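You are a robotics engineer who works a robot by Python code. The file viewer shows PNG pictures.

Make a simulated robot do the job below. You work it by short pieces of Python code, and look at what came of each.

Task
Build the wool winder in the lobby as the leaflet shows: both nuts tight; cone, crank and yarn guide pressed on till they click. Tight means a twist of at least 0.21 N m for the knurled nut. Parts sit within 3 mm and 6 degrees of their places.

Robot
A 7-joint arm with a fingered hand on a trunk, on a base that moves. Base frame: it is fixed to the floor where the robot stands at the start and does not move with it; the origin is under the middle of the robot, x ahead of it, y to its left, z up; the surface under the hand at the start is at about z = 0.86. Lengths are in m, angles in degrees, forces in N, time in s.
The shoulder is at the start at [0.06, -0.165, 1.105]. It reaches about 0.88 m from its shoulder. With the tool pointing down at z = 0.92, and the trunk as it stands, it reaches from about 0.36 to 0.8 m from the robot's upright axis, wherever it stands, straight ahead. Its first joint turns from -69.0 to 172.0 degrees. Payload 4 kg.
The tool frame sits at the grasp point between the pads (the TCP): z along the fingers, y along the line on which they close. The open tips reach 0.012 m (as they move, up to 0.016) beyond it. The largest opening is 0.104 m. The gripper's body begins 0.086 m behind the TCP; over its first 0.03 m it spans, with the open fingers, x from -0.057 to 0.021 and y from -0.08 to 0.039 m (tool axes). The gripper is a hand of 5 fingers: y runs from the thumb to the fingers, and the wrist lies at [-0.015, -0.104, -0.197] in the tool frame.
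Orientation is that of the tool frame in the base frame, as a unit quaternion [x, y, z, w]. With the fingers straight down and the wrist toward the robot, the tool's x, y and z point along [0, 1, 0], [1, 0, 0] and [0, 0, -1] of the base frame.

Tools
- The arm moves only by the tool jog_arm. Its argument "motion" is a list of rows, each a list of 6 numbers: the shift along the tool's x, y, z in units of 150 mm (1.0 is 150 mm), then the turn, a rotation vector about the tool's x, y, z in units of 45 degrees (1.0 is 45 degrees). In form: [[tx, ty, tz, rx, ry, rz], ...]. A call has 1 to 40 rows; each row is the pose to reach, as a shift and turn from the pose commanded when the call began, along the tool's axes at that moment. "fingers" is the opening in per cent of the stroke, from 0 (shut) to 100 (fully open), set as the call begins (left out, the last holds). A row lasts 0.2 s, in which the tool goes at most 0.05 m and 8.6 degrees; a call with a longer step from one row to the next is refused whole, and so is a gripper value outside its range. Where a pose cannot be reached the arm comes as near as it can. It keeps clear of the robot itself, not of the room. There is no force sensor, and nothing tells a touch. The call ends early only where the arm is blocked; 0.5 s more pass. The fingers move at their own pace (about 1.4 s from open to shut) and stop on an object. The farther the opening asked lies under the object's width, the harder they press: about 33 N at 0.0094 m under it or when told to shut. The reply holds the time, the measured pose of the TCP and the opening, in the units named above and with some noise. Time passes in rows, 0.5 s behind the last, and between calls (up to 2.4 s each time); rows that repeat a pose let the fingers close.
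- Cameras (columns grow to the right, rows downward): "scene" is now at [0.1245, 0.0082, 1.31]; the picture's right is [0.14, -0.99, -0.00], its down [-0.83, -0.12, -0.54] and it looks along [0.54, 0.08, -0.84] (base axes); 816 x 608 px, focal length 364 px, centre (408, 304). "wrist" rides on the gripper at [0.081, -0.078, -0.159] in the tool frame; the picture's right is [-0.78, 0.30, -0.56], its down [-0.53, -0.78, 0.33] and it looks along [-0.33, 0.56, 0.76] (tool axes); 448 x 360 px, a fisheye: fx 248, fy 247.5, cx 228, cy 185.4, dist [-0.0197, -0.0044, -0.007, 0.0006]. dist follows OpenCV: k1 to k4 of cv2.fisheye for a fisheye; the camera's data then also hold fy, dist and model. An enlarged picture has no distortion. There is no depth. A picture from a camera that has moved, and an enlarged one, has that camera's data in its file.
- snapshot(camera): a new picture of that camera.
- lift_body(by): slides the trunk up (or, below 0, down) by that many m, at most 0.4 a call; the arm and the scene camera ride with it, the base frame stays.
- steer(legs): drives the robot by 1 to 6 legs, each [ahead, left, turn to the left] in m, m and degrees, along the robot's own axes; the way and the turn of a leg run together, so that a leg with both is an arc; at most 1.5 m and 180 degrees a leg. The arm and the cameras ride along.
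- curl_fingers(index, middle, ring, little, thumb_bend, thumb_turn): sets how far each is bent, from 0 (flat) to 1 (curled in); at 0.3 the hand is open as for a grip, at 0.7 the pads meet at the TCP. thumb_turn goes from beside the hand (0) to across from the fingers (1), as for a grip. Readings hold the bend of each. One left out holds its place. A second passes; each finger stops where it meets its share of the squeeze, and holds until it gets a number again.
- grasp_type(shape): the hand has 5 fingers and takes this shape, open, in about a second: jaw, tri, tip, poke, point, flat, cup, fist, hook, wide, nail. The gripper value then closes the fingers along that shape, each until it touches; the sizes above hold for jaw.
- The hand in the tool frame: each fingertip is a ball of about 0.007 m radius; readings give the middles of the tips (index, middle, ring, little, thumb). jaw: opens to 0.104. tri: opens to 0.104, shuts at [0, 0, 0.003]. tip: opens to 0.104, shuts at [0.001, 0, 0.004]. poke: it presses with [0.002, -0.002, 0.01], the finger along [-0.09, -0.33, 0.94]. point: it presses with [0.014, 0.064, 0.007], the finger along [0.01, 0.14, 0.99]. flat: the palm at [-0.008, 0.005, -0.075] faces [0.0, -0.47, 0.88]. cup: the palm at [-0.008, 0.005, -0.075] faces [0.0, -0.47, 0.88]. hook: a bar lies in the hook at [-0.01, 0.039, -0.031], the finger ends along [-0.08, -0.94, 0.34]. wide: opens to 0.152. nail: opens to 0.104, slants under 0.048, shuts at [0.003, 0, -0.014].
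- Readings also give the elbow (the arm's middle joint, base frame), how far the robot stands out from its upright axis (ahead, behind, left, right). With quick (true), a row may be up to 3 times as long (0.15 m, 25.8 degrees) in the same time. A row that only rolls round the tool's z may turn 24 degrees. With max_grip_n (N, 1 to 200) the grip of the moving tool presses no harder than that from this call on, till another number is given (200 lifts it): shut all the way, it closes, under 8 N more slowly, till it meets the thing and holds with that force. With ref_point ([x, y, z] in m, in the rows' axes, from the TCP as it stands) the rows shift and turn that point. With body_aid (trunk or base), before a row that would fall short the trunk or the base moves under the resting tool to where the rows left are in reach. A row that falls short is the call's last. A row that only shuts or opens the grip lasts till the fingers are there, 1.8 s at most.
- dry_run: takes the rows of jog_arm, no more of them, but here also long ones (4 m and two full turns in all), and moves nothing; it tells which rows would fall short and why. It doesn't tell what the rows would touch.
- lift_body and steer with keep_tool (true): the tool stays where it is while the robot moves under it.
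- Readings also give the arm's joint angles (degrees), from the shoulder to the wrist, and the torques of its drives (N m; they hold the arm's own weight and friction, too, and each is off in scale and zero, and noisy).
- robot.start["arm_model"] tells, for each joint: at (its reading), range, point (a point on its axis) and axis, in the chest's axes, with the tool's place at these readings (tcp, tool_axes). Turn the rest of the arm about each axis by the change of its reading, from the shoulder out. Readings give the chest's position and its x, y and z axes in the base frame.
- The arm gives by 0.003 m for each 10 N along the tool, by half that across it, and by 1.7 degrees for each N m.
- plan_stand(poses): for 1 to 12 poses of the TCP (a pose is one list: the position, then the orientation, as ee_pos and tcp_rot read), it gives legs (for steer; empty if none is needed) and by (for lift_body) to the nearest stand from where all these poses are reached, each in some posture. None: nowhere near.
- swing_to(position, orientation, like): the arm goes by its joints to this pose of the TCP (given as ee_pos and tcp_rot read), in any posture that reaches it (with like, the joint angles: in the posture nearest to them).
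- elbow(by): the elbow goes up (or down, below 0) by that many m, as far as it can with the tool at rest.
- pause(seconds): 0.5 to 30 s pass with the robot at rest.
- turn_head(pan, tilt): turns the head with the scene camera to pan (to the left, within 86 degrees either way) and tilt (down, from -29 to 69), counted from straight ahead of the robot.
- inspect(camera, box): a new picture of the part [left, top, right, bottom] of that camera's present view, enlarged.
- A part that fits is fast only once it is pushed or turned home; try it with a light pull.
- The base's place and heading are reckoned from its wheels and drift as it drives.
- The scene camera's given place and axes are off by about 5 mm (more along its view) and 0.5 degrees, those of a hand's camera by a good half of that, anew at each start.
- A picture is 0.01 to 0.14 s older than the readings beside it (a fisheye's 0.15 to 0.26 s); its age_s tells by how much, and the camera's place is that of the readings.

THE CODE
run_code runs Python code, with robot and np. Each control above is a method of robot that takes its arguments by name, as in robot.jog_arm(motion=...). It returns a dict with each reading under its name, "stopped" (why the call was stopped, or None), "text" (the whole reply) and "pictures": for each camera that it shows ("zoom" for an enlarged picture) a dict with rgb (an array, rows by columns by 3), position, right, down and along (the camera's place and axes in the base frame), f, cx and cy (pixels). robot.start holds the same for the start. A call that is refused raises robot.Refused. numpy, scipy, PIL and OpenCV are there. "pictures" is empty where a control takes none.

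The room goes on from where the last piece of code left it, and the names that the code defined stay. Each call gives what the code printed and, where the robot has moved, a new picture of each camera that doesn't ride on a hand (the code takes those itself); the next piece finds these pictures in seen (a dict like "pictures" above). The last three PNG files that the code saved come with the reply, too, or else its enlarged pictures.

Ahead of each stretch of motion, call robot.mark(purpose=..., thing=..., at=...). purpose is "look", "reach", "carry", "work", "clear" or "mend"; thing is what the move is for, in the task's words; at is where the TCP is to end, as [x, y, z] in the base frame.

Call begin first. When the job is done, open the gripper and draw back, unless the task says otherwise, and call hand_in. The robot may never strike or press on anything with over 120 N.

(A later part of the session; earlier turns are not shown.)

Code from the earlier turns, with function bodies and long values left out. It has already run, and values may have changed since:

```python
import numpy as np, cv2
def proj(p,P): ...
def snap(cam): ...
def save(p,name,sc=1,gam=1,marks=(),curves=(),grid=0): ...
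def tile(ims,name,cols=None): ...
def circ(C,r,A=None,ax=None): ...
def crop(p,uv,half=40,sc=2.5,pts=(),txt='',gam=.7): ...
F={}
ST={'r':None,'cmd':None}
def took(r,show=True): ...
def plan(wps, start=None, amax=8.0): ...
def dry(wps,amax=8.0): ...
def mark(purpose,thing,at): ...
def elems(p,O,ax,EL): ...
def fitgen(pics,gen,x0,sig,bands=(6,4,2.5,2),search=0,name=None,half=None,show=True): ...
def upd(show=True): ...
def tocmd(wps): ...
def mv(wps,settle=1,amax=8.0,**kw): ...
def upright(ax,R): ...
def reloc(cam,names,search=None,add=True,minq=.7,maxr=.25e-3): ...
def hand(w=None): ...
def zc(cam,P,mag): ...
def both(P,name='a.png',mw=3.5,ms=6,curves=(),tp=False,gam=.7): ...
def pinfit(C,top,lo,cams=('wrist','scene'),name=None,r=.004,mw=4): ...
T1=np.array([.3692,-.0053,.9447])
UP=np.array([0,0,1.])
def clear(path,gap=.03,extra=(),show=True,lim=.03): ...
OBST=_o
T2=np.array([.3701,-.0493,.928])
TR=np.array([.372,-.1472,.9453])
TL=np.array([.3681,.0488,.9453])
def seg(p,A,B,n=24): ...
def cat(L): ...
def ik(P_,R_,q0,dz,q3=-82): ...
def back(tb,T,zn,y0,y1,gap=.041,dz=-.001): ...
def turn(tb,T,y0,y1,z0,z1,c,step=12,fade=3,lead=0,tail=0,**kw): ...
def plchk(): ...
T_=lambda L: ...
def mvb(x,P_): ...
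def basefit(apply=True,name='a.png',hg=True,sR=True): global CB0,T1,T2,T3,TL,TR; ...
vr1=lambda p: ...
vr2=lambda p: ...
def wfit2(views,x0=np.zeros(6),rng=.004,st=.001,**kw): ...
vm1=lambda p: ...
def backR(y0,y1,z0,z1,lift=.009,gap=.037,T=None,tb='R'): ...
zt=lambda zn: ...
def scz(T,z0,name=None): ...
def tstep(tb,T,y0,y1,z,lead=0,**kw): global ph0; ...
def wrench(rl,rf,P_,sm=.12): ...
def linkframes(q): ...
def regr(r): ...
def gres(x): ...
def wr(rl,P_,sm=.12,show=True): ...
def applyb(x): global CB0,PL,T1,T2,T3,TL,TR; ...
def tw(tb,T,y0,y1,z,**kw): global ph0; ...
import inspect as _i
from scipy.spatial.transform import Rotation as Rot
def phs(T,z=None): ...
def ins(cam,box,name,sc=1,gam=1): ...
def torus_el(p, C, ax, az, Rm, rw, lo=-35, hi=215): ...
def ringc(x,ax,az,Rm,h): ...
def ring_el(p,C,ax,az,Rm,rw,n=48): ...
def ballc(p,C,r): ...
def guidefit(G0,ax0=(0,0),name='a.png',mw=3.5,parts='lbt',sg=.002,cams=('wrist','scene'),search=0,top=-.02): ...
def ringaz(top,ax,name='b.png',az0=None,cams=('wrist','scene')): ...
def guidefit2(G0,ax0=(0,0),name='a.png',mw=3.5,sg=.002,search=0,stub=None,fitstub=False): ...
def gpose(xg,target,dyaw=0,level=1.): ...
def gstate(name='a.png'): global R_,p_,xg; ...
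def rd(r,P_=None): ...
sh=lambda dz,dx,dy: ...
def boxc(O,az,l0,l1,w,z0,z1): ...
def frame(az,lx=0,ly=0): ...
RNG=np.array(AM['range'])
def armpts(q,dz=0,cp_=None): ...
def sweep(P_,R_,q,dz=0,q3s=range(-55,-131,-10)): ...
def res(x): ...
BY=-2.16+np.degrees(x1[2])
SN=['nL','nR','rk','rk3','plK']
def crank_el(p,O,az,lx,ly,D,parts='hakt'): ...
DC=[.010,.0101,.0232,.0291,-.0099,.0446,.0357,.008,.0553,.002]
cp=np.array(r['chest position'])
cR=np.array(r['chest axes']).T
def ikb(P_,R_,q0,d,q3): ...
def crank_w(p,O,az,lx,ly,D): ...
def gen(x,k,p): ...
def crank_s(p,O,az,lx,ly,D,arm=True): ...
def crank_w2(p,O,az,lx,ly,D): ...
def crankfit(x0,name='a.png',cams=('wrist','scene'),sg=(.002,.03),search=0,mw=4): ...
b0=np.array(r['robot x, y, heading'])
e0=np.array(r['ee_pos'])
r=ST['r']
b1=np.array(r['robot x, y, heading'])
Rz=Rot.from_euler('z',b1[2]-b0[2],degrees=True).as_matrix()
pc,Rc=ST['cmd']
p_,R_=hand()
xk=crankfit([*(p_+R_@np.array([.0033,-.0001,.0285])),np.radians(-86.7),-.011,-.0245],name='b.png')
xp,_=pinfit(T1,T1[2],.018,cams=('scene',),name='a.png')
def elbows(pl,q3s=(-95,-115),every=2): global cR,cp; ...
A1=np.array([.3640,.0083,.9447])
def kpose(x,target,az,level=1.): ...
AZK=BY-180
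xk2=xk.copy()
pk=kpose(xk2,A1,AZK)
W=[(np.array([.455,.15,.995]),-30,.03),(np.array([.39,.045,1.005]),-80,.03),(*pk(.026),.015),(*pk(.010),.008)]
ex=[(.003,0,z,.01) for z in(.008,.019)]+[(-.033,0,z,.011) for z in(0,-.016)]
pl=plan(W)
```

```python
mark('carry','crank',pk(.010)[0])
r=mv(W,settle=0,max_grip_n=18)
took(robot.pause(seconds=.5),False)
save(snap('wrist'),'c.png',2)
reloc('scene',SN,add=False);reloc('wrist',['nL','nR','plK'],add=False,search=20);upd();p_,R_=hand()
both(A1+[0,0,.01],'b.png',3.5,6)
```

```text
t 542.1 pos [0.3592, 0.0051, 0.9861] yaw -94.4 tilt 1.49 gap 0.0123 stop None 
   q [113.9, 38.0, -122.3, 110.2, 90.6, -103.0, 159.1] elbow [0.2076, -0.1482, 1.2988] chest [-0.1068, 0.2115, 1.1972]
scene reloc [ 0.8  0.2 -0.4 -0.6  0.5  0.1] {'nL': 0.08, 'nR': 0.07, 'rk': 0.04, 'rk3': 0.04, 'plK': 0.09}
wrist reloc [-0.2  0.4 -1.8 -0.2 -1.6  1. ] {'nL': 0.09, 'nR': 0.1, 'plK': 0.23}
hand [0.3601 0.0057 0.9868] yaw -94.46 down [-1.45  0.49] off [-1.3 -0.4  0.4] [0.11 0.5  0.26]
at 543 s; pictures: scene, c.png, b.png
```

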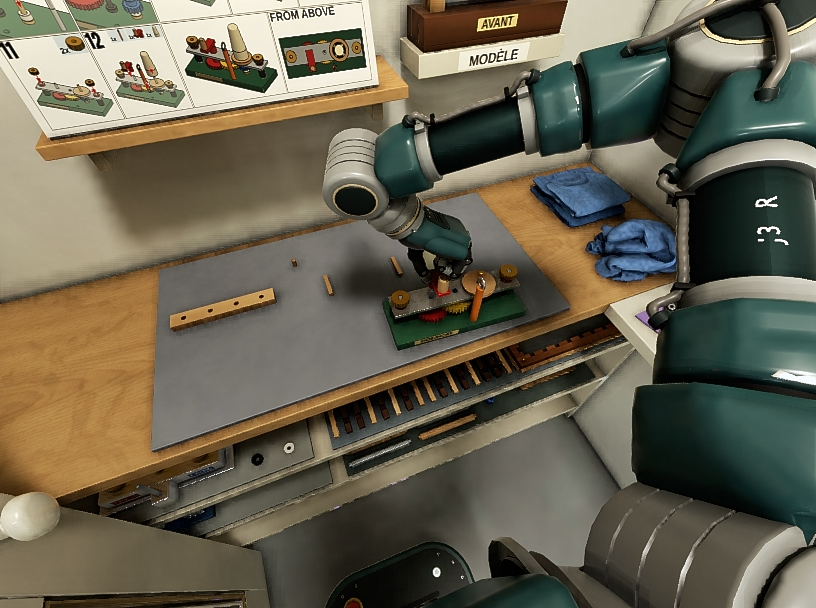

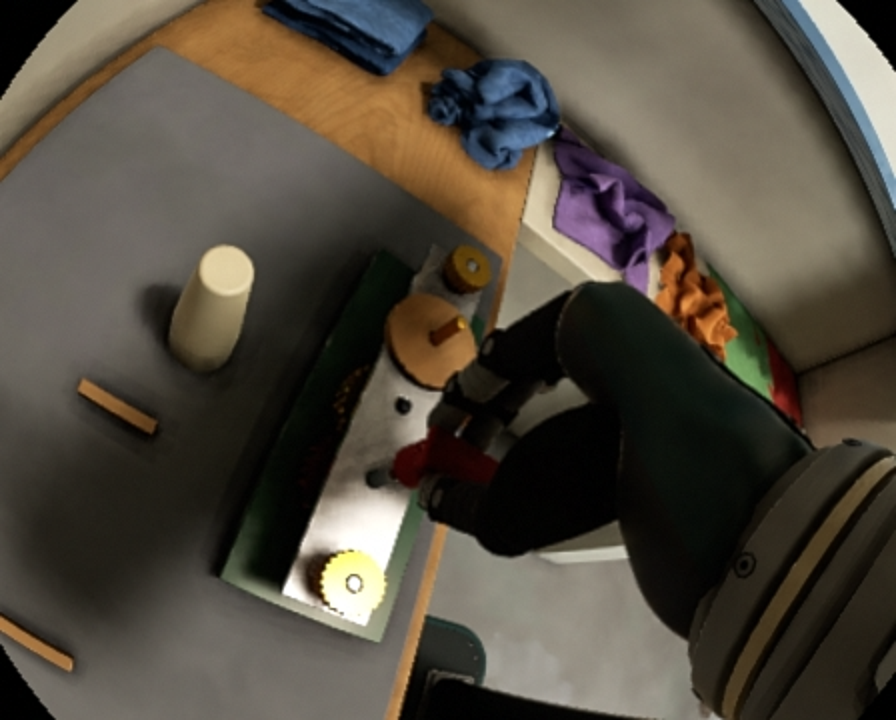

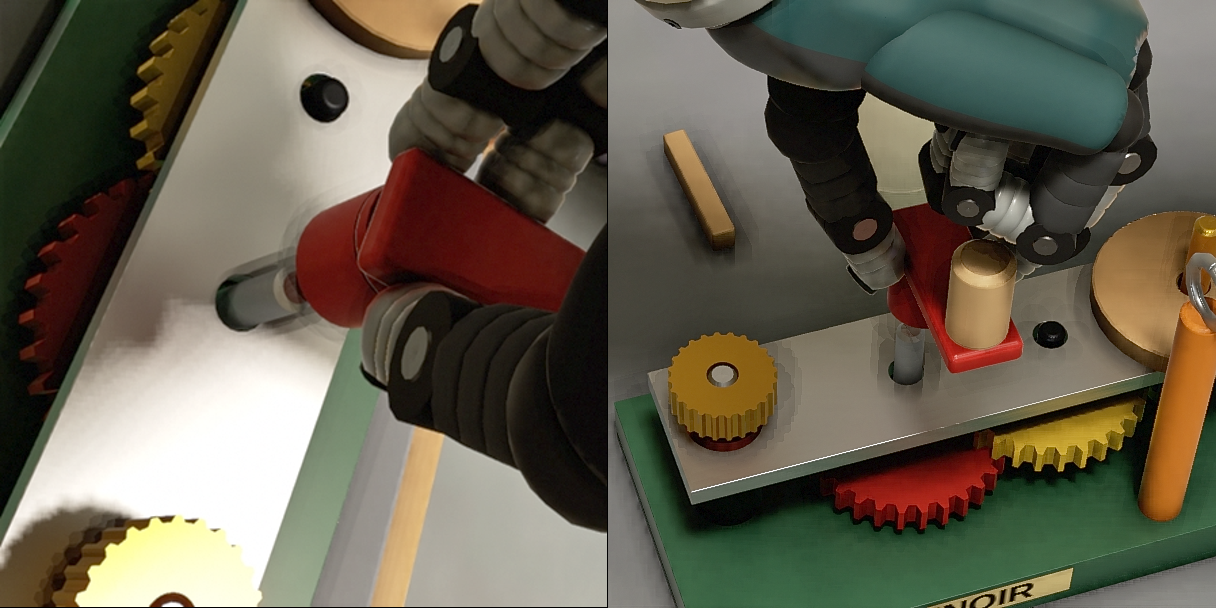

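```python
def crank_s(p,O,az,lx,ly,D,hub=True):
    rh,w,z0,z1,l0,l1,lk,rk,zk,ch=D;e,f,ax=frame(az,lx,ly);P=lambda a,b,z:O+e*a+f*b+ax*z;s=np.sign((p['position']-O)@f);rr=.0004
    L=[elems(p,O+e*lk,ax,[('l',rk,z1+.004,zk-.003),('c',rk,z1,0,60),('c',rk,zk-ch,0,50)]),seg(p,P(.02,s*(w-rr),z0+rr),P(l1-.003,s*(w-rr),z0+rr),20),seg(p,P(l1-rr,-w+.003,z0+rr),P(l1-rr,w-.003,z0+rr),14),seg(p,P(l0+rr,-w+.003,z1-rr),P(l0+rr,w-.006,z1-rr),10)]
    if hub:
        sd=np.sign(np.cross(p['position']-O,f*s)@ax)
        L.append(elems(p,O,ax,[('c',rh-.0002,.0003,sd*45,38)]))
    return cat(L)
def jointfit(x0,A,name='a.png',search=0,pin=True,mw=4,lo=.018):
    cams=('wrist','scene');e,f,ax=frame(*x0[3:6]);pics=[zc(c,np.array(x0[:3])+ax*(.004 if c=='wrist' else .02)+e*(0 if c=='wrist' else .015),mw if c=='wrist' else 6) for c in cams]
    def gen(x,k,p):
        L=[(crank_w2 if k==0 else crank_s)(p,x[:3],x[3],x[4],x[5],DC)]
        if pin: L.append(elems(p,np.r_[x[6:8],A[2]],UP,[('l',.004,-lo,-.003 if x[2]>A[2]+.006 else -.011)]))
        return cat(L)
    x,_=fitgen(pics,gen,[*x0[:6],*A[:2]],[.002]*3+[.03]*3+[.0006]*2,bands=(8,6,4,3,2,2),name=name,search=search,show=False);p_,R_=hand();e,f,ax=frame(*x[3:6])
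    print('hub bottom',x[:3].round(4),'az-target %.1f'%((np.degrees(x[3])-AZK+180)%360-180),'lean',np.degrees(x[4:6]).round(2),'pin',x[6:8].round(4),'hub-pin mm',((x[:3]-np.r_[x[6:8],A[2]])*1e3).round(2),'in hand',(R_.T@(x[:3]-p_)).round(4),(R_.T@ax).round(3));return x
xk=jointfit([*(p_+R_@np.array([.0031,-.0002,.0286])),np.radians(AZK),0,0],A1)
xp,_=pinfit(A1,A1[2],.018,name='c.png')
```

```text
hub bottom [0.3618 0.0059 0.957 ] az-target -1.1 lean [ 0.9  -0.15] pin [0.3638 0.0083] hub-pin mm [-2.01 -2.38 12.34] in hand [ 0.0024 -0.0002  0.0297] [-0.01  -0.005 -1.   ]
fit [0.3638 0.0083 0.9449 0.0001 0.0015] sd [0.06 0.05 0.14 4.37 3.98] q [np.float64(0.73), np.float64(0.67)]
at 543 s; pictures: a.png, c.png
```

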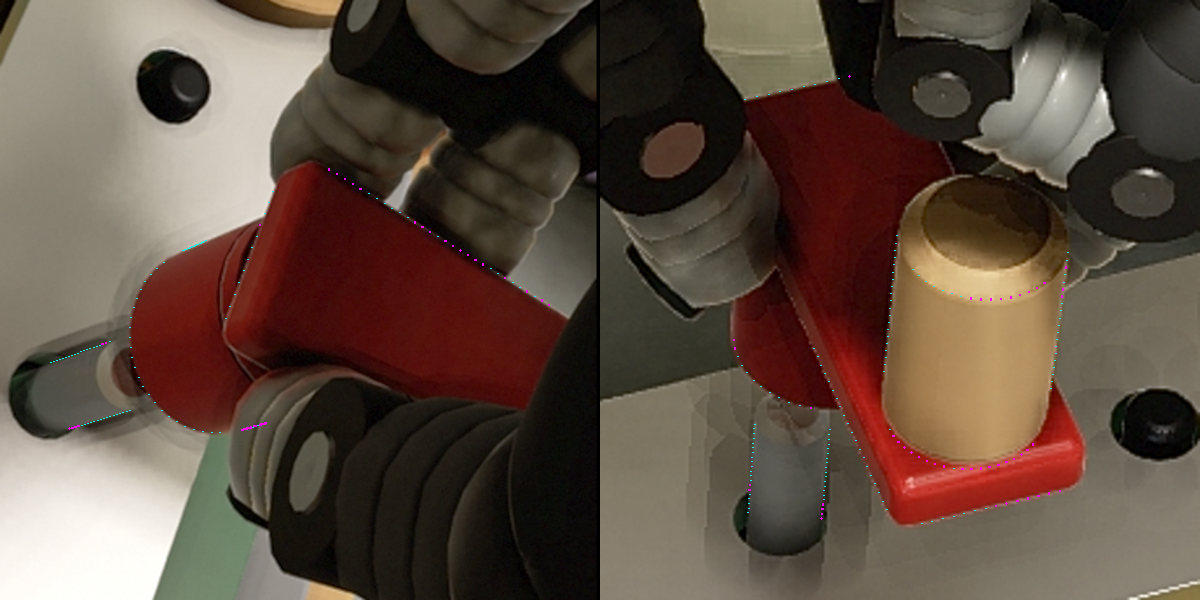

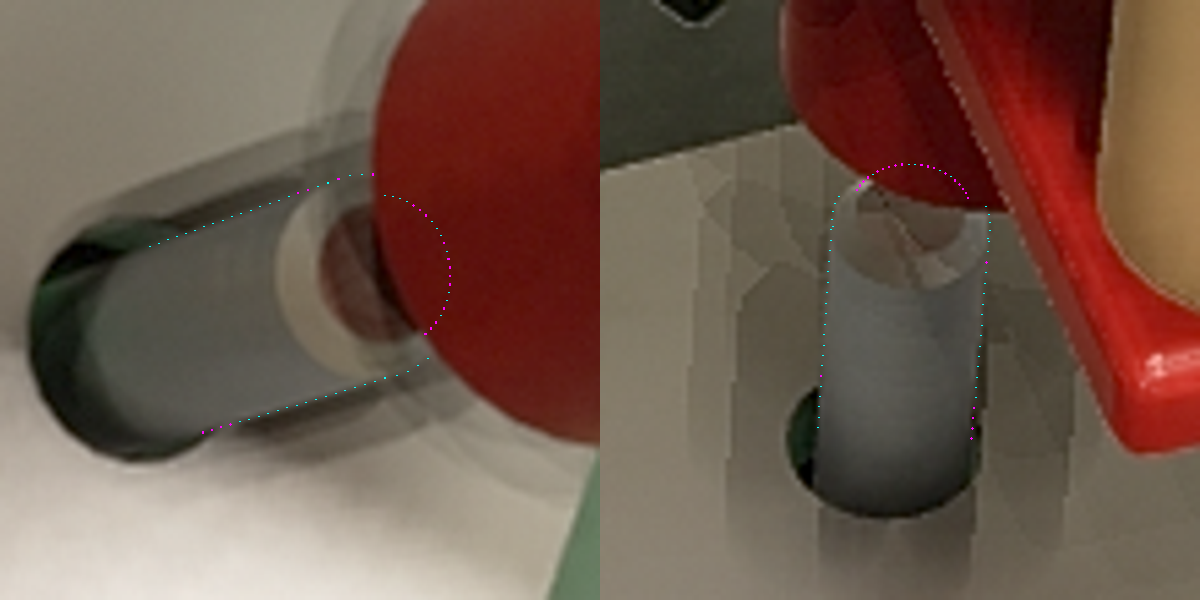

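```python
A1=np.array([.3638,.0083,.9448])
pk=kpose(xk,A1,AZK,level=.7)
mark('carry','crank',pk(.0015)[0])
r=mv([(*pk(.007),.006),(*pk(.0015),.003)],settle=0)
def krest(t=.5):
    import contextlib,io
    global p_,R_
    if t: took(robot.pause(seconds=t),False)
    with contextlib.redirect_stdout(io.StringIO()): reloc('scene',SN,add=False);reloc('wrist',['nL','nR','plK'],add=False,search=12)
    p_,R_=hand()
ck=R_.T@(xk[:3]-p_);krest();upd()
xk=jointfit([*(p_+R_@ck),np.radians(AZK),0,0],A1)
```

```text
t 543.5 pos [0.3623, 0.0092, 0.976] yaw -93.3 tilt 0.47 gap 0.0128 stop None 
   q [112.7, 37.2, -122.7, 110.5, 88.7, -101.9, 160.0] elbow [0.2113, -0.1459, 1.2937] chest [-0.1068, 0.2117, 1.1972]
hand [0.3629 0.0091 0.9757] yaw -93.54 down [-0.66  0.06] off [-0.1  0.7  0.1] [-0.2   0.33  0.12]
hub bottom [0.366  0.0096 0.9465] az-target 2.7 lean [-1.22 -0.09] pin [0.3634 0.0085] hub-pin mm [2.61 1.08 1.68] in hand [ 0.0034 -0.0006  0.0292] [-0.033  0.003 -0.999]
at 544 s; pictures: scene, a.png
```

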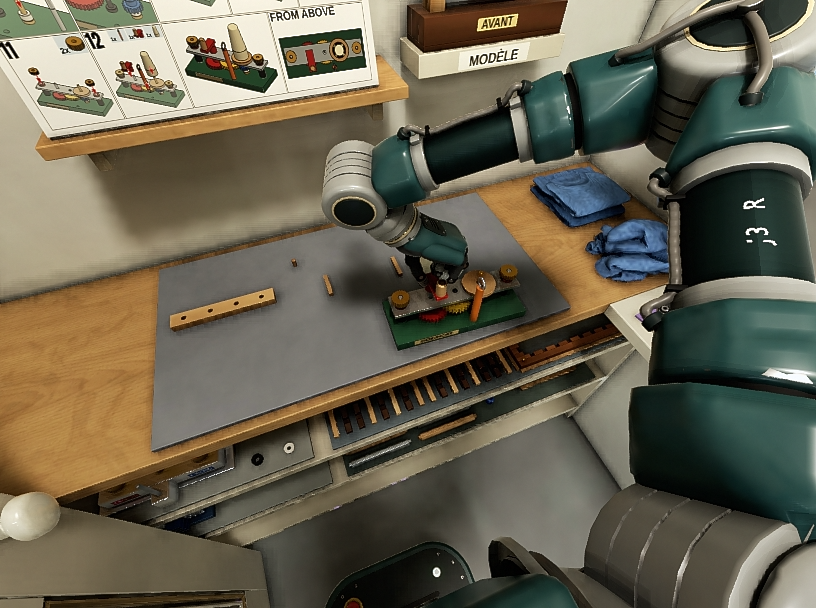

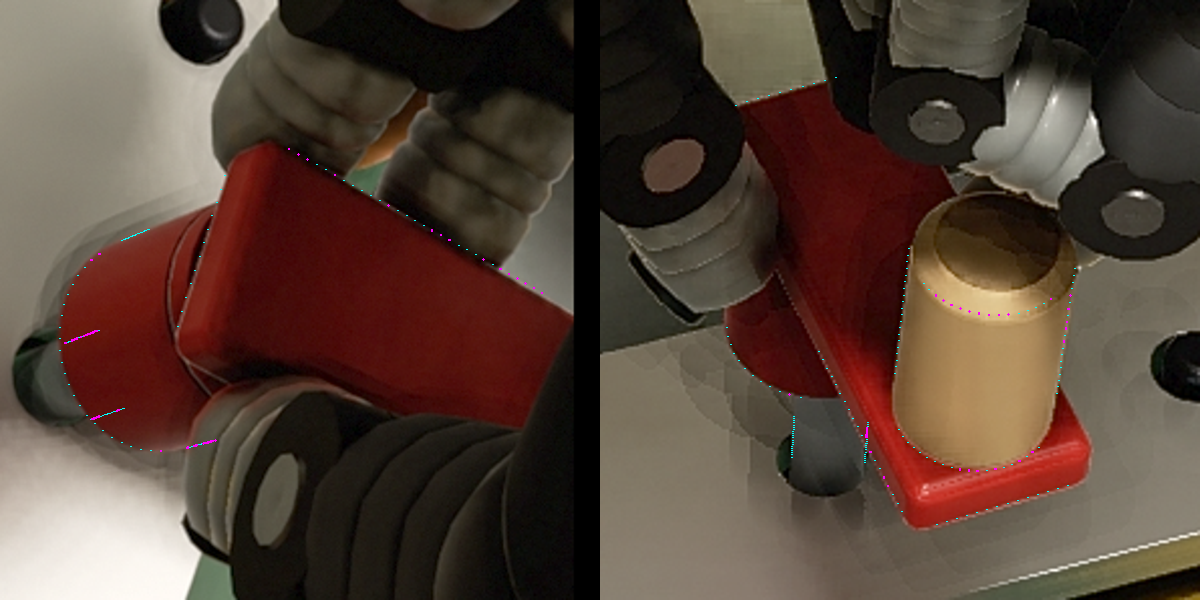

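```python
for i in range(2):
    xk=jointfit(xk[:6],A1,pin=False)
print(ST['r']['fingertips'])
z=zc('wrist',A1-[0,0,.01],6);e_,f_,ax_=frame(*xk[3:6])
save(z,'b.png',2,.8,curves=[circ(np.r_[A1[:2],.9247],.004),circ(xk[:3],.01),circ(np.r_[T1[:2],.9247],.005)])
```

```text
hub bottom [0.366  0.0096 0.9465] az-target 2.7 lean [-1.19 -0.06] pin [0.3638 0.0083] hub-pin mm [2.16 1.27 1.68] in hand [ 0.0033 -0.0006  0.0292] [-0.032  0.002 -0.999]
hub bottom [0.366  0.0096 0.9465] az-target 2.8 lean [-1.18  0.01] pin [0.3638 0.0083] hub-pin mm [2.15 1.26 1.67] in hand [ 0.0033 -0.0006  0.0292] [-0.032  0.001 -0.999]
[[0.0089, 0.0128, 0.0032], [-0.009, 0.0148, 0.0047], [-0.0248, -0.0048, -0.0657], [-0.0372, -0.0058, -0.0714], [0.0006, -0.0145, 0.0031]]
at 544 s; pictures: a.png, b.png
```

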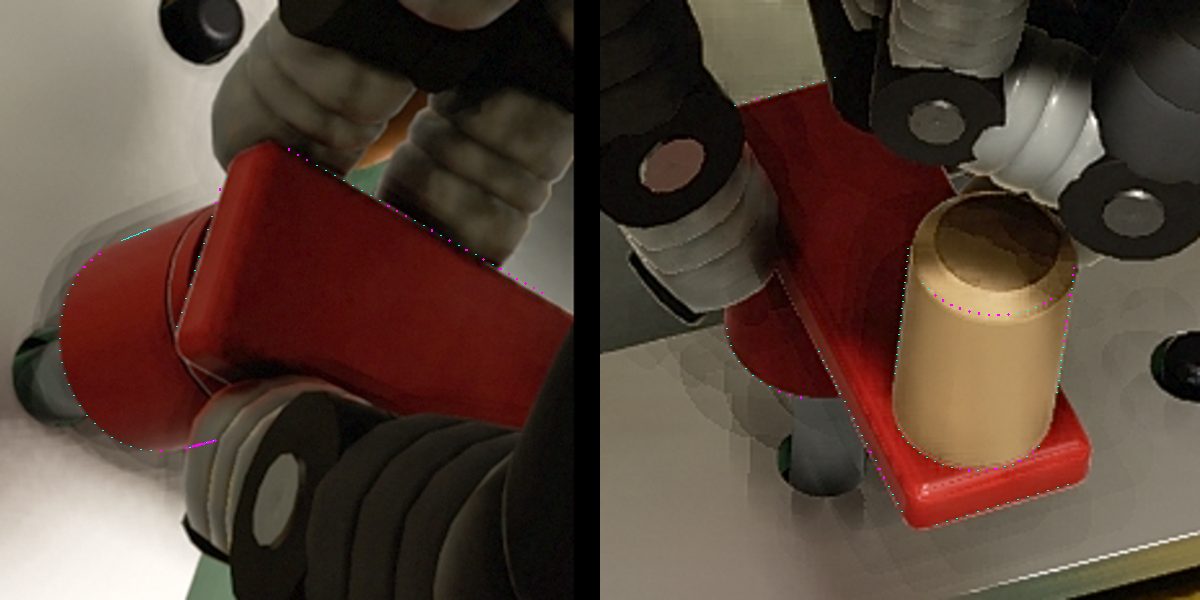

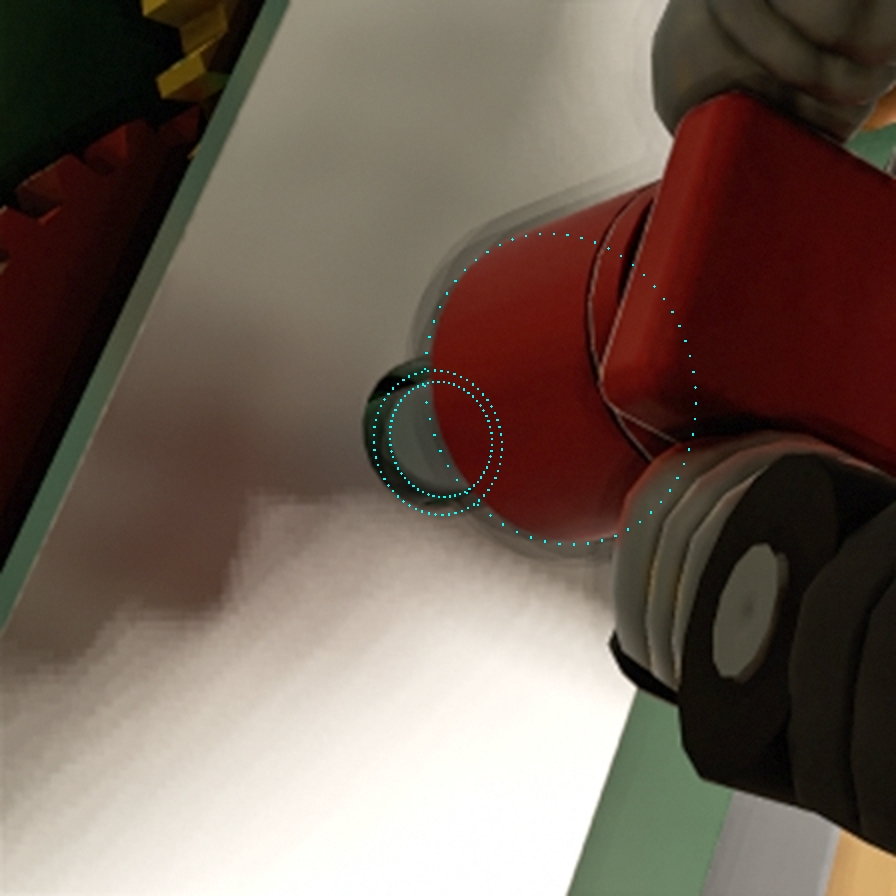

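```python
reloc('wrist',['nL','nR','plK'],add=False,search=12);reloc('scene',SN,add=False)
print(F['plK'],T2,T1)
ims=[]
for c,m in(('wrist',6),('scene',6)):
    for P_,rr in((np.r_[T2[:2],.9247],.005),(np.r_[T1[:2],.9247],.005),(np.r_[TL[:2],.945],.00433),(np.r_[TR[:2],.9451],.00433)):
        z=zc(c,P_,m);E=proj(z,circ(P_,rr));hf=int(max(30,.9*np.ptp(E,axis=0).max()));ims.append(crop(z,E.mean(0),hf,150/hf,E))
tile(ims,'a.png')
```

```text
wrist reloc [-2.3  1.  -1.1 -1.  -0.8  2.8] {'nR': 0.07, 'plK': 0.09}
scene reloc [ 0.8  0.2 -0.4 -0.6  0.4  0. ] {'nL': 0.07, 'nR': 0.08, 'rk': 0.04, 'rk3': 0.05, 'plK': 0.1}
[array([ 0.3629, -0.0357,  0.9247]), 0.00495] [ 0.3619 -0.0354  0.928 ] [0.3639 0.0086 0.9447]
at 544 s; pictures: none, as the robot has not moved
```

```python
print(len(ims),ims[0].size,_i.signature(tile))
from PIL import Image
M=Image.new('RGB',(1200,600))
for i,im in enumerate(ims): M.paste(im.resize((300,300)),((i%4)*300,(i//4)*300))
M.save('d.png')
save(snap('wrist'),'c.png',2)
```

```text
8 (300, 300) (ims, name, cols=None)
at 544 s; pictures: d.png, c.png
```

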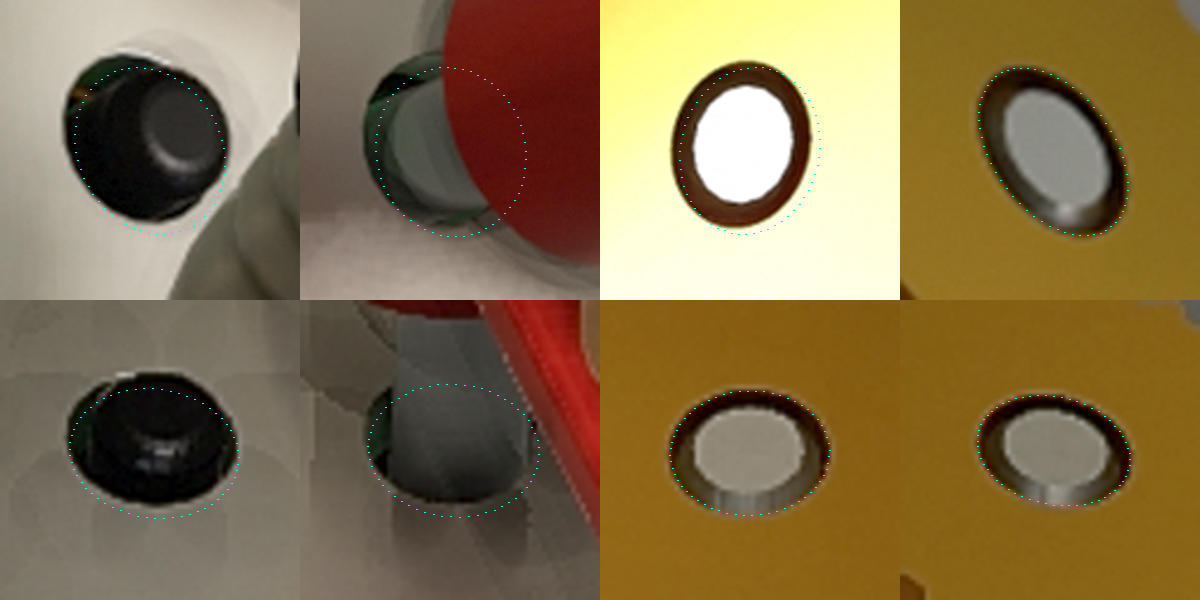

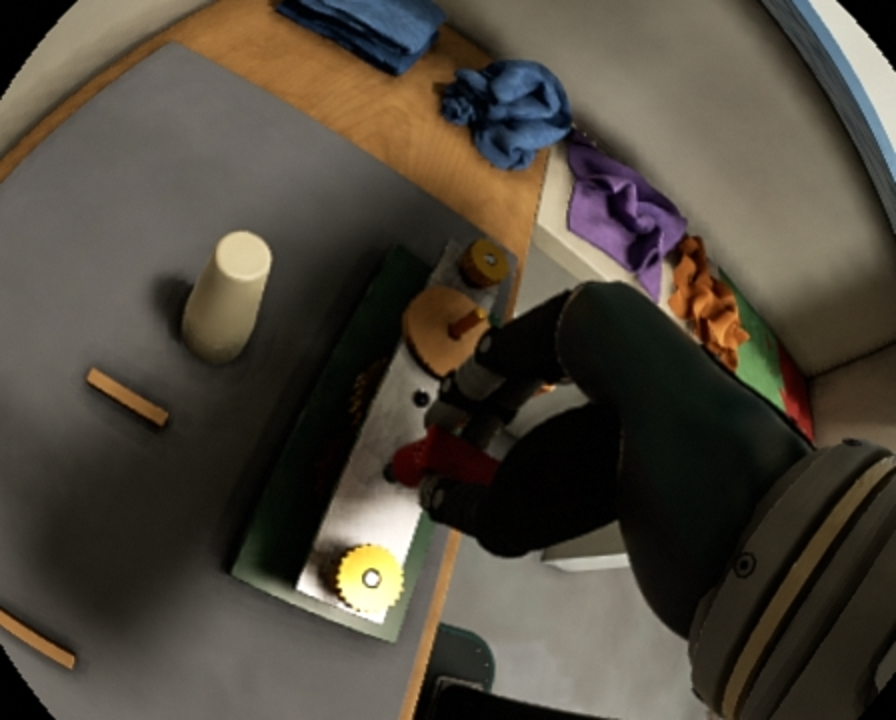

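```python
def krest(t=.5):
    global p_,R_
    if t: took(robot.pause(seconds=t),False)
    reloc('scene',SN,add=False);reloc('wrist',['nL','nR','plK'],add=False,search=12,maxr=.0006,minq=.5)
    p_,R_=hand()
krest(0);upd()
xk=jointfit(xk[:6],A1,pin=False);xk=jointfit(xk[:6],A1,pin=False)
z=zc('wrist',A1-[0,0,.01],6);z2=zc('scene',A1-[0,0,.01],6)
pl_=lambda p:[elems(p,A1,UP,[('l',.004,-.021,-.002)])[0]]
M=Image.new('RGB',(1200,600))
for i,p in enumerate((z,z2)):
    E=pl_(p)[0];M.paste(crop(p,E.mean(0),100 if i==0 else 60,3 if i==0 else 5,E).resize((600,600)),(600*i,0))
M.save('d.png')
```

```text
scene reloc [ 0.8  0.2 -0.4 -0.6  0.4  0. ] {'nL': 0.07, 'nR': 0.08, 'rk': 0.04, 'rk3': 0.05, 'plK': 0.11}
wrist reloc [-2.3  1.  -1.1 -1.  -0.8  2.8] {'nR': 0.07, 'plK': 0.09}
hand [0.3629 0.0091 0.9757] yaw -93.55 down [-0.66  0.06] off [-0.1  0.7  0.1] [-0.2   0.33  0.12]
hub bottom [0.366  0.0096 0.9465] az-target 2.7 lean [-1.18 -0.02] pin [0.3638 0.0083] hub-pin mm [2.16 1.26 1.67] in hand [ 0.0033 -0.0006  0.0292] [-0.032  0.001 -0.999]
hub bottom [0.366  0.0096 0.9465] az-target 2.7 lean [-1.19 -0.05] pin [0.3638 0.0083] hub-pin mm [2.16 1.26 1.67] in hand [ 0.0033 -0.0006  0.0292] [-0.032  0.002 -0.999]
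at 544 s; pictures: a.png, d.png
```

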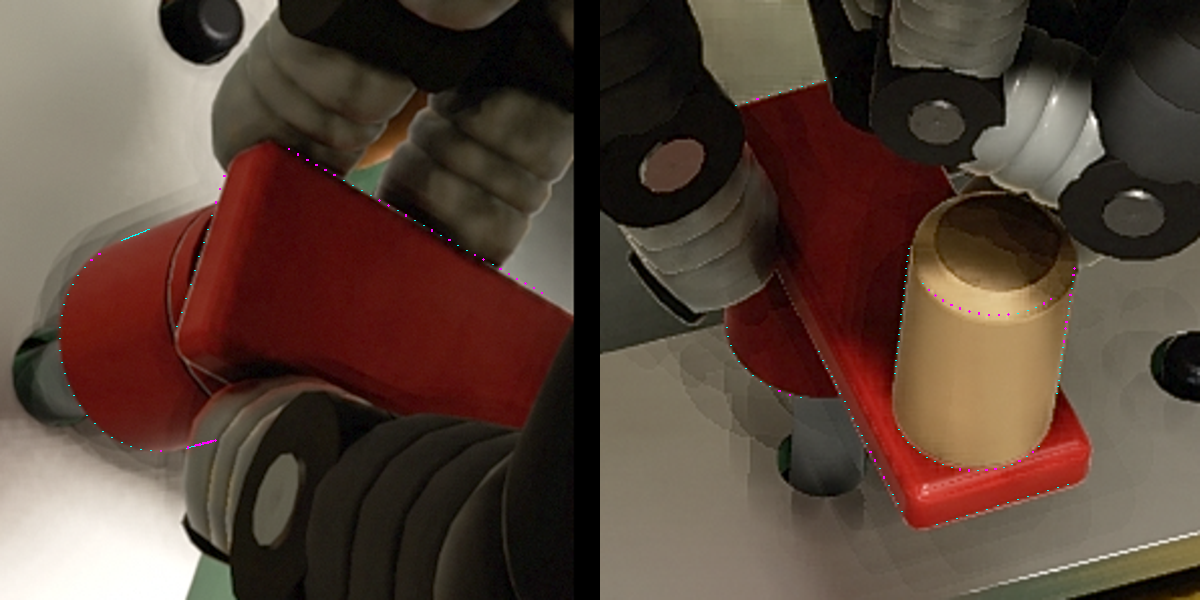

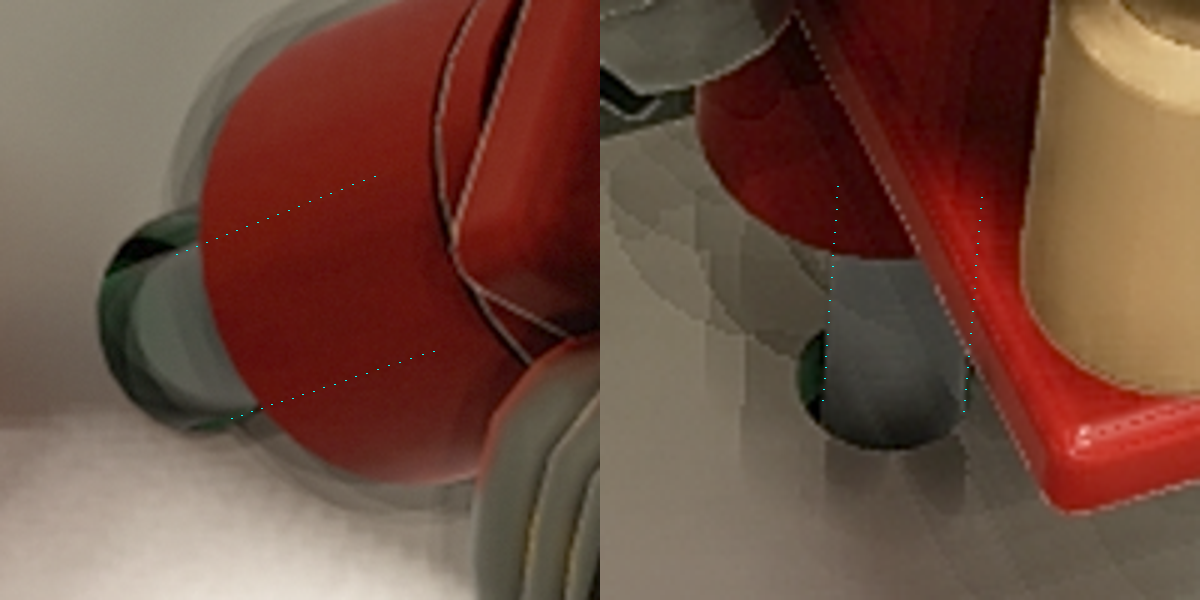

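```python
pk=kpose(xk,A1+[.0002,.0001,0],AZK+.7,level=.6);ck=R_.T@(xk[:3]-p_)
r=mv([(*pk(.001),.003)],settle=0)
krest();upd()
xk=jointfit([*(p_+R_@ck),np.radians(AZK),0,0],A1,pin=False);xk=jointfit(xk[:6],A1,pin=False)
def pinview(A,lo=.021):
    M=Image.new('RGB',(1200,600))
    for i,c in enumerate(('wrist','scene')):
        p=zc(c,A-[0,0,.01],6);E=elems(p,A,UP,[('l',.004,-lo,-.002)])[0];M.paste(crop(p,E.mean(0),100 if i==0 else 60,3 if i==0 else 5,E).resize((600,600)),(600*i,0))
    M.save('d.png')
pinview(A1)
```

```text
t 544.4 pos [0.3606, 0.0078, 0.9763] yaw -95.4 tilt 1.15 gap 0.0127 stop None 
   q [112.4, 37.0, -122.6, 109.5, 90.0, -102.7, 160.8] elbow [0.2135, -0.1427, 1.2931] chest [-0.1069, 0.2114, 1.1972]
scene reloc [ 0.8  0.3 -0.4 -0.6  0.4  0. ] {'nL': 0.08, 'nR': 0.08, 'rk': 0.05, 'rk3': 0.05, 'plK': 0.09}
wrist reloc [-0.1  0.7 -1.4 -0.6 -1.7  0.8] {'nL': 0.1, 'nR': 0.1, 'plK': 0.28}
hand [0.3613 0.008  0.9756] yaw -95.41 down [-1.24 -0.12] off [-0.1  0.6  0.7] [-0.39  0.2   0.29]
hub bottom [0.364  0.0081 0.946 ] az-target 0.5 lean [-0.9   0.07] pin [0.3638 0.0083] hub-pin mm [ 0.19 -0.24  1.2 ] in hand [ 0.0033 -0.0005  0.0296] [-0.037  0.004 -0.999]
hub bottom [0.364  0.0081 0.946 ] az-target 0.4 lean [-0.9   0.05] pin [0.3638 0.0083] hub-pin mm [ 0.19 -0.23  1.21] in hand [ 0.0033 -0.0005  0.0296] [-0.037  0.005 -0.999]
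at 545 s; pictures: scene, a.png, d.png
```

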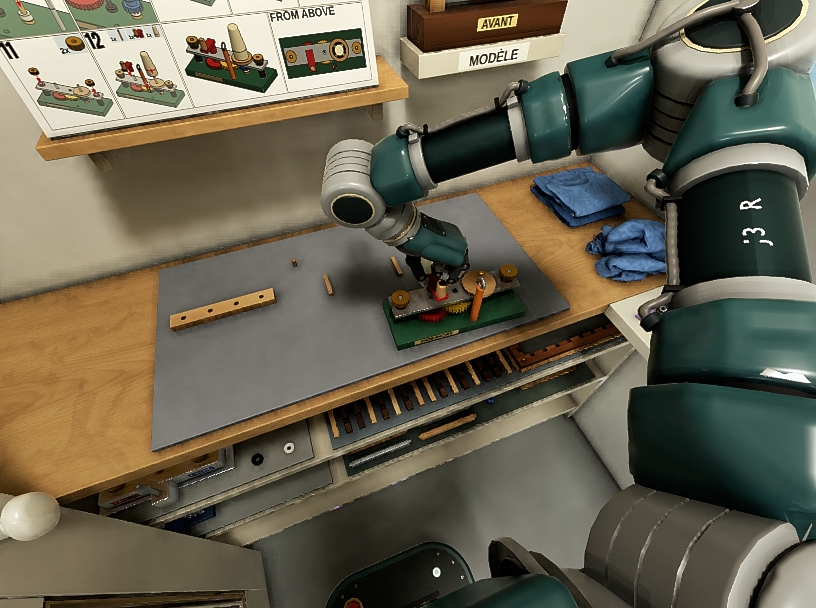

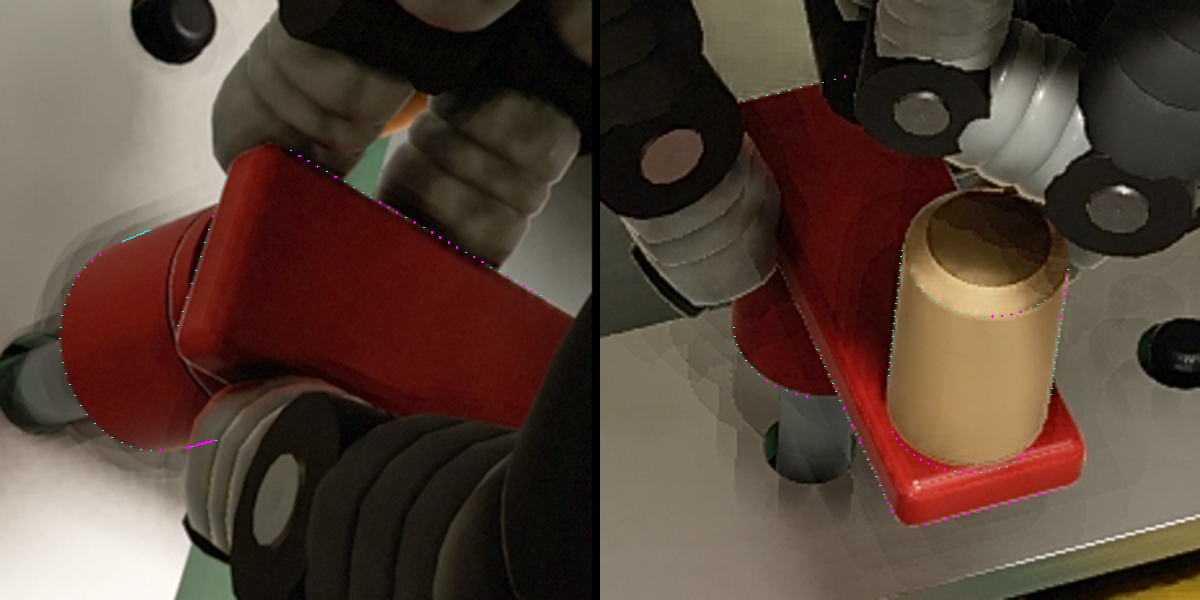

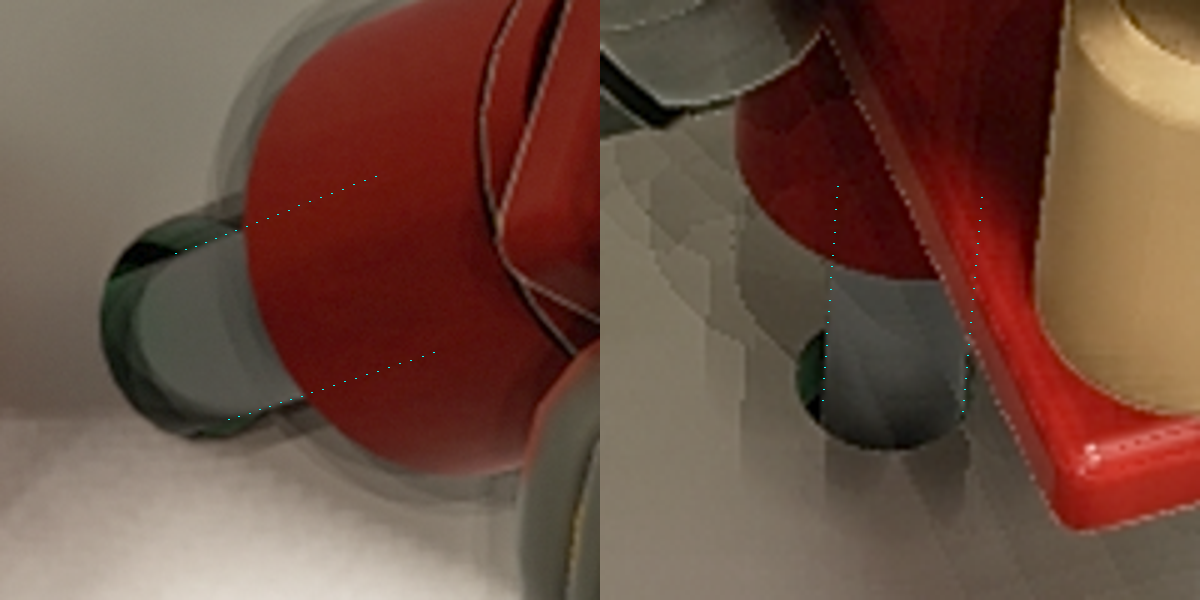

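```python
pk=kpose(xk,A1,None,level=0);ck=R_.T@(xk[:3]-p_)
mark('work','crank',pk(-.019)[0])
r=mv([(*pk(-.003),.0015),(*pk(-.009),.003)],settle=1);rd(r)
krest(0)
xk=jointfit([*(p_+R_@ck),np.radians(AZK),0,0],A1,pin=False)
```

```text
t 546.4 pos [0.3605, 0.0097, 0.9649] yaw -95.4 tilt 1.15 gap 0.0127 stop None 
   q [111.0, 36.8, -122.9, 109.4, 89.1, -101.9, 161.5] elbow [0.2145, -0.1407, 1.2861] chest [-0.1068, 0.2117, 1.1972]
t 546.4 [0.3605, 0.0097, 0.9649] gap 0.0127 [ 8.9 12.8  3.2] [-9.  14.8  4.7] [  0.6 -14.5   3.1] F(base, on the part) [-0.1  0.2  0.7] M [ 0.03  0.06 -0.07] None
scene reloc [ 0.9  0.2 -0.4 -0.6  0.4  0. ] {'nL': 0.09, 'nR': 0.09, 'rk': 0.04, 'rk3': 0.05, 'plK': 0.09}
wrist reloc [-0.9  1.8 -0.7 -1.6 -0.2  1.6] {'nR': 0.04, 'plK': 0.05}
hub bottom [0.3636 0.0084 0.9352] az-target 0.2 lean [-1.07 -0.05] pin [0.3638 0.0083] hub-pin mm [-0.18  0.07 -9.65] in hand [ 0.0035 -0.0008  0.0292] [-0.04   0.006 -0.999]
at 546 s; pictures: scene, a.png
```

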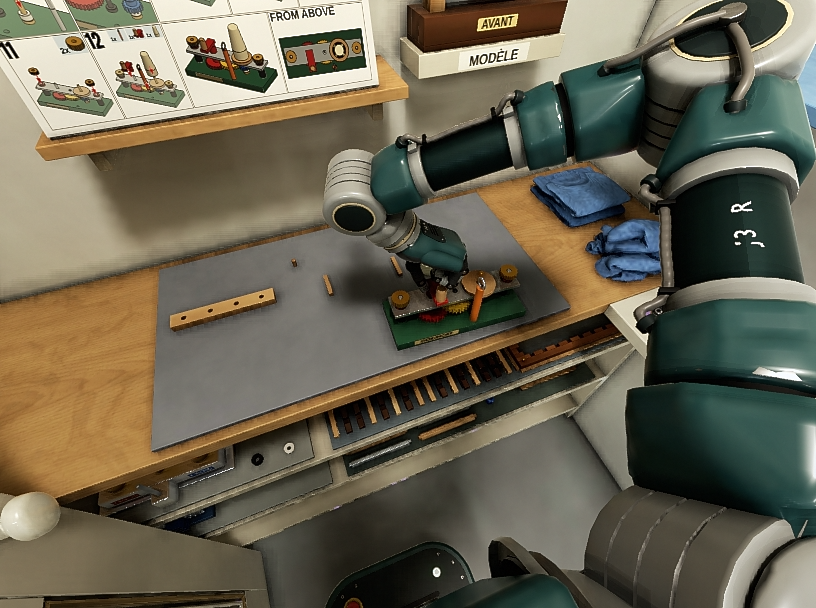

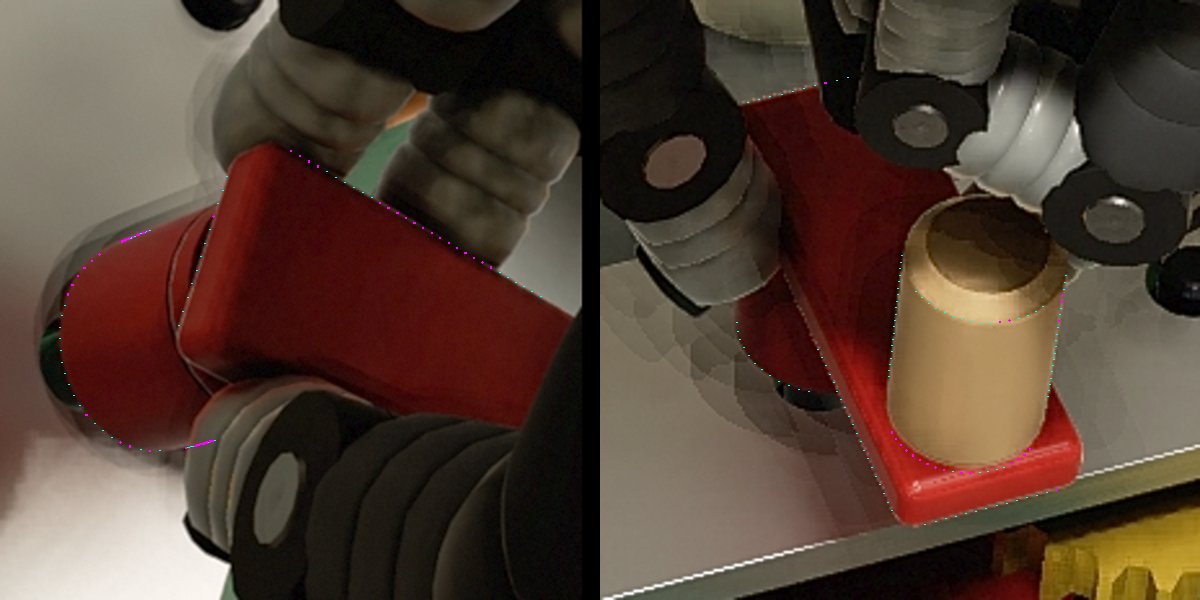

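```python
r=mv([(*pk(-.023),.004)],settle=1);rd(r)
krest(0)
xk=jointfit([*np.r_[A1[:2],max(.9255,(p_+R_@ck)[2])],np.radians(AZK),-.01,0],A1,pin=False)
```

```text
t 547.5 pos [0.3603, 0.0085, 0.9527] yaw -95.4 tilt 0.94 gap 0.013 stop None 
   q [109.6, 36.5, -123.2, 109.0, 88.0, -101.1, 162.1] elbow [0.2195, -0.1419, 1.2854] chest [-0.1089, 0.2131, 1.1981]
t 547.5 [0.3603, 0.0085, 0.9527] gap 0.013 [ 8.9 12.8  3.2] [-9.  14.8  4.7] [  0.6 -14.5   3.1] F(base, on the part) [-0.   0.2 -7. ] M [0.09 0.09 0.  ] None
scene reloc [ 0.7  0.2 -0.3 -0.5  0.5 -0. ] {'nL': 0.12, 'nR': 0.03, 'rk': 0.03, 'rk3': 0.01}
wrist reloc [-0.5  2.  -1.7 -1.2  0.8  3.1] {'nR': 0.08, 'plK': 0.09}
hub bottom [0.3637 0.0074 0.925 ] az-target -0.9 lean [0.18 0.18] pin [0.3638 0.0083] hub-pin mm [ -0.11  -0.89 -19.77] in hand [ 0.003  -0.0002  0.0293] [-0.018  0.004 -1.   ]
at 548 s; pictures: scene, a.png
```

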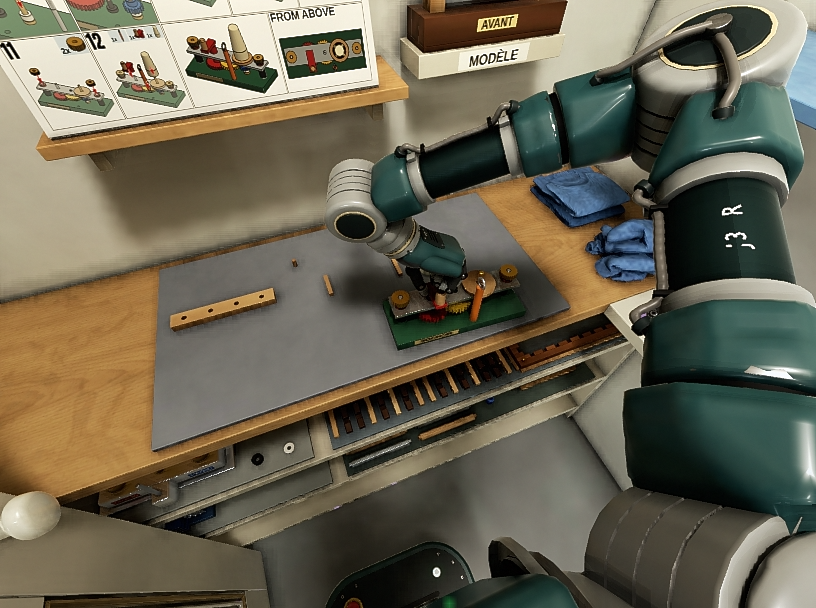

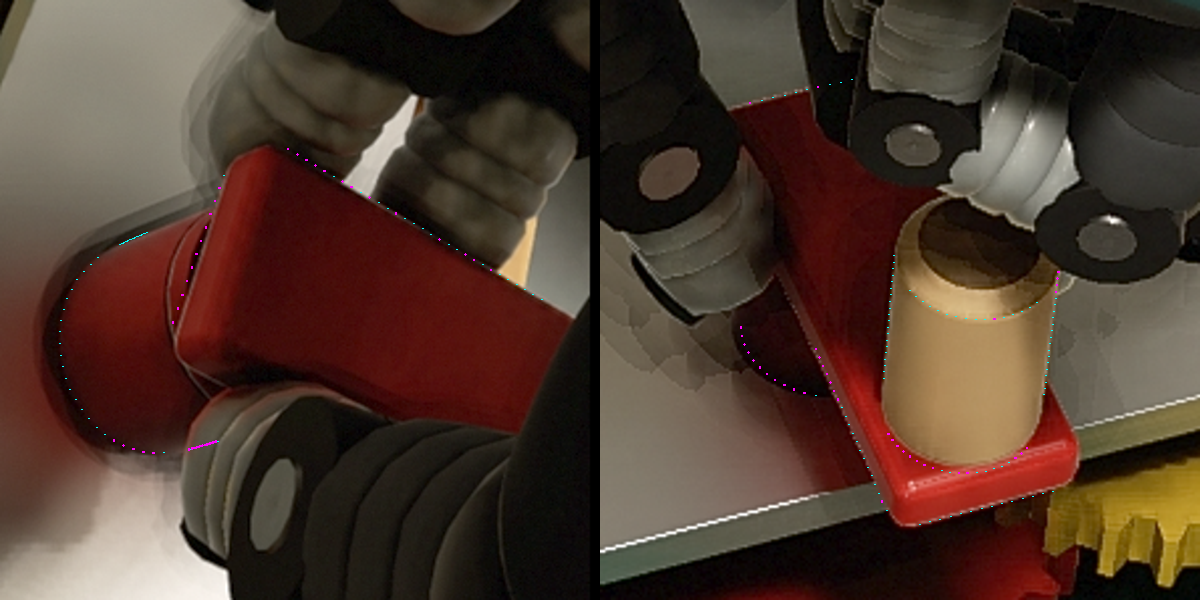

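```python
r=mv([(*pk(-.0355),.004)],settle=1);rd(r)
krest(0)
xk=jointfit(xk[:6],A1,pin=False)
```

```text
t 548.8 pos [0.3605, 0.0087, 0.9459] yaw -95.3 tilt 1.15 gap 0.0141 stop None 
   q [108.6, 36.5, -123.4, 108.5, 87.2, -100.4, 162.0] elbow [0.2174, -0.1421, 1.2786] chest [-0.1106, 0.2138, 1.1982]
t 548.8 [0.3605, 0.0087, 0.9459] gap 0.0141 [ 9.  12.2  2.7] [-9.4 11.2  2.3] [ -0.4 -14.6   1.5] F(base, on the part) [  0.2  -0.7 -16.7] M [ 0.04 -0.01 -0.11] None
scene reloc [ 0.7  0.2 -0.4 -0.5  0.4  0. ] {'nL': 0.13, 'nR': 0.03, 'rk': 0.05, 'rk3': 0.03}
wrist reloc [-1.   1.3 -1.5 -0.2 -0.3  1.5] {'nL': 0.03, 'nR': 0.08, 'plK': 0.13}
hub bottom [0.3632 0.0081 0.9253] az-target -2.8 lean [-0.15  0.34] pin [0.3638 0.0083] hub-pin mm [ -0.62  -0.22 -19.5 ] in hand [0.0025 0.0001 0.0206] [-0.025 -0.004 -1.   ]
at 549 s; pictures: scene, a.png
```

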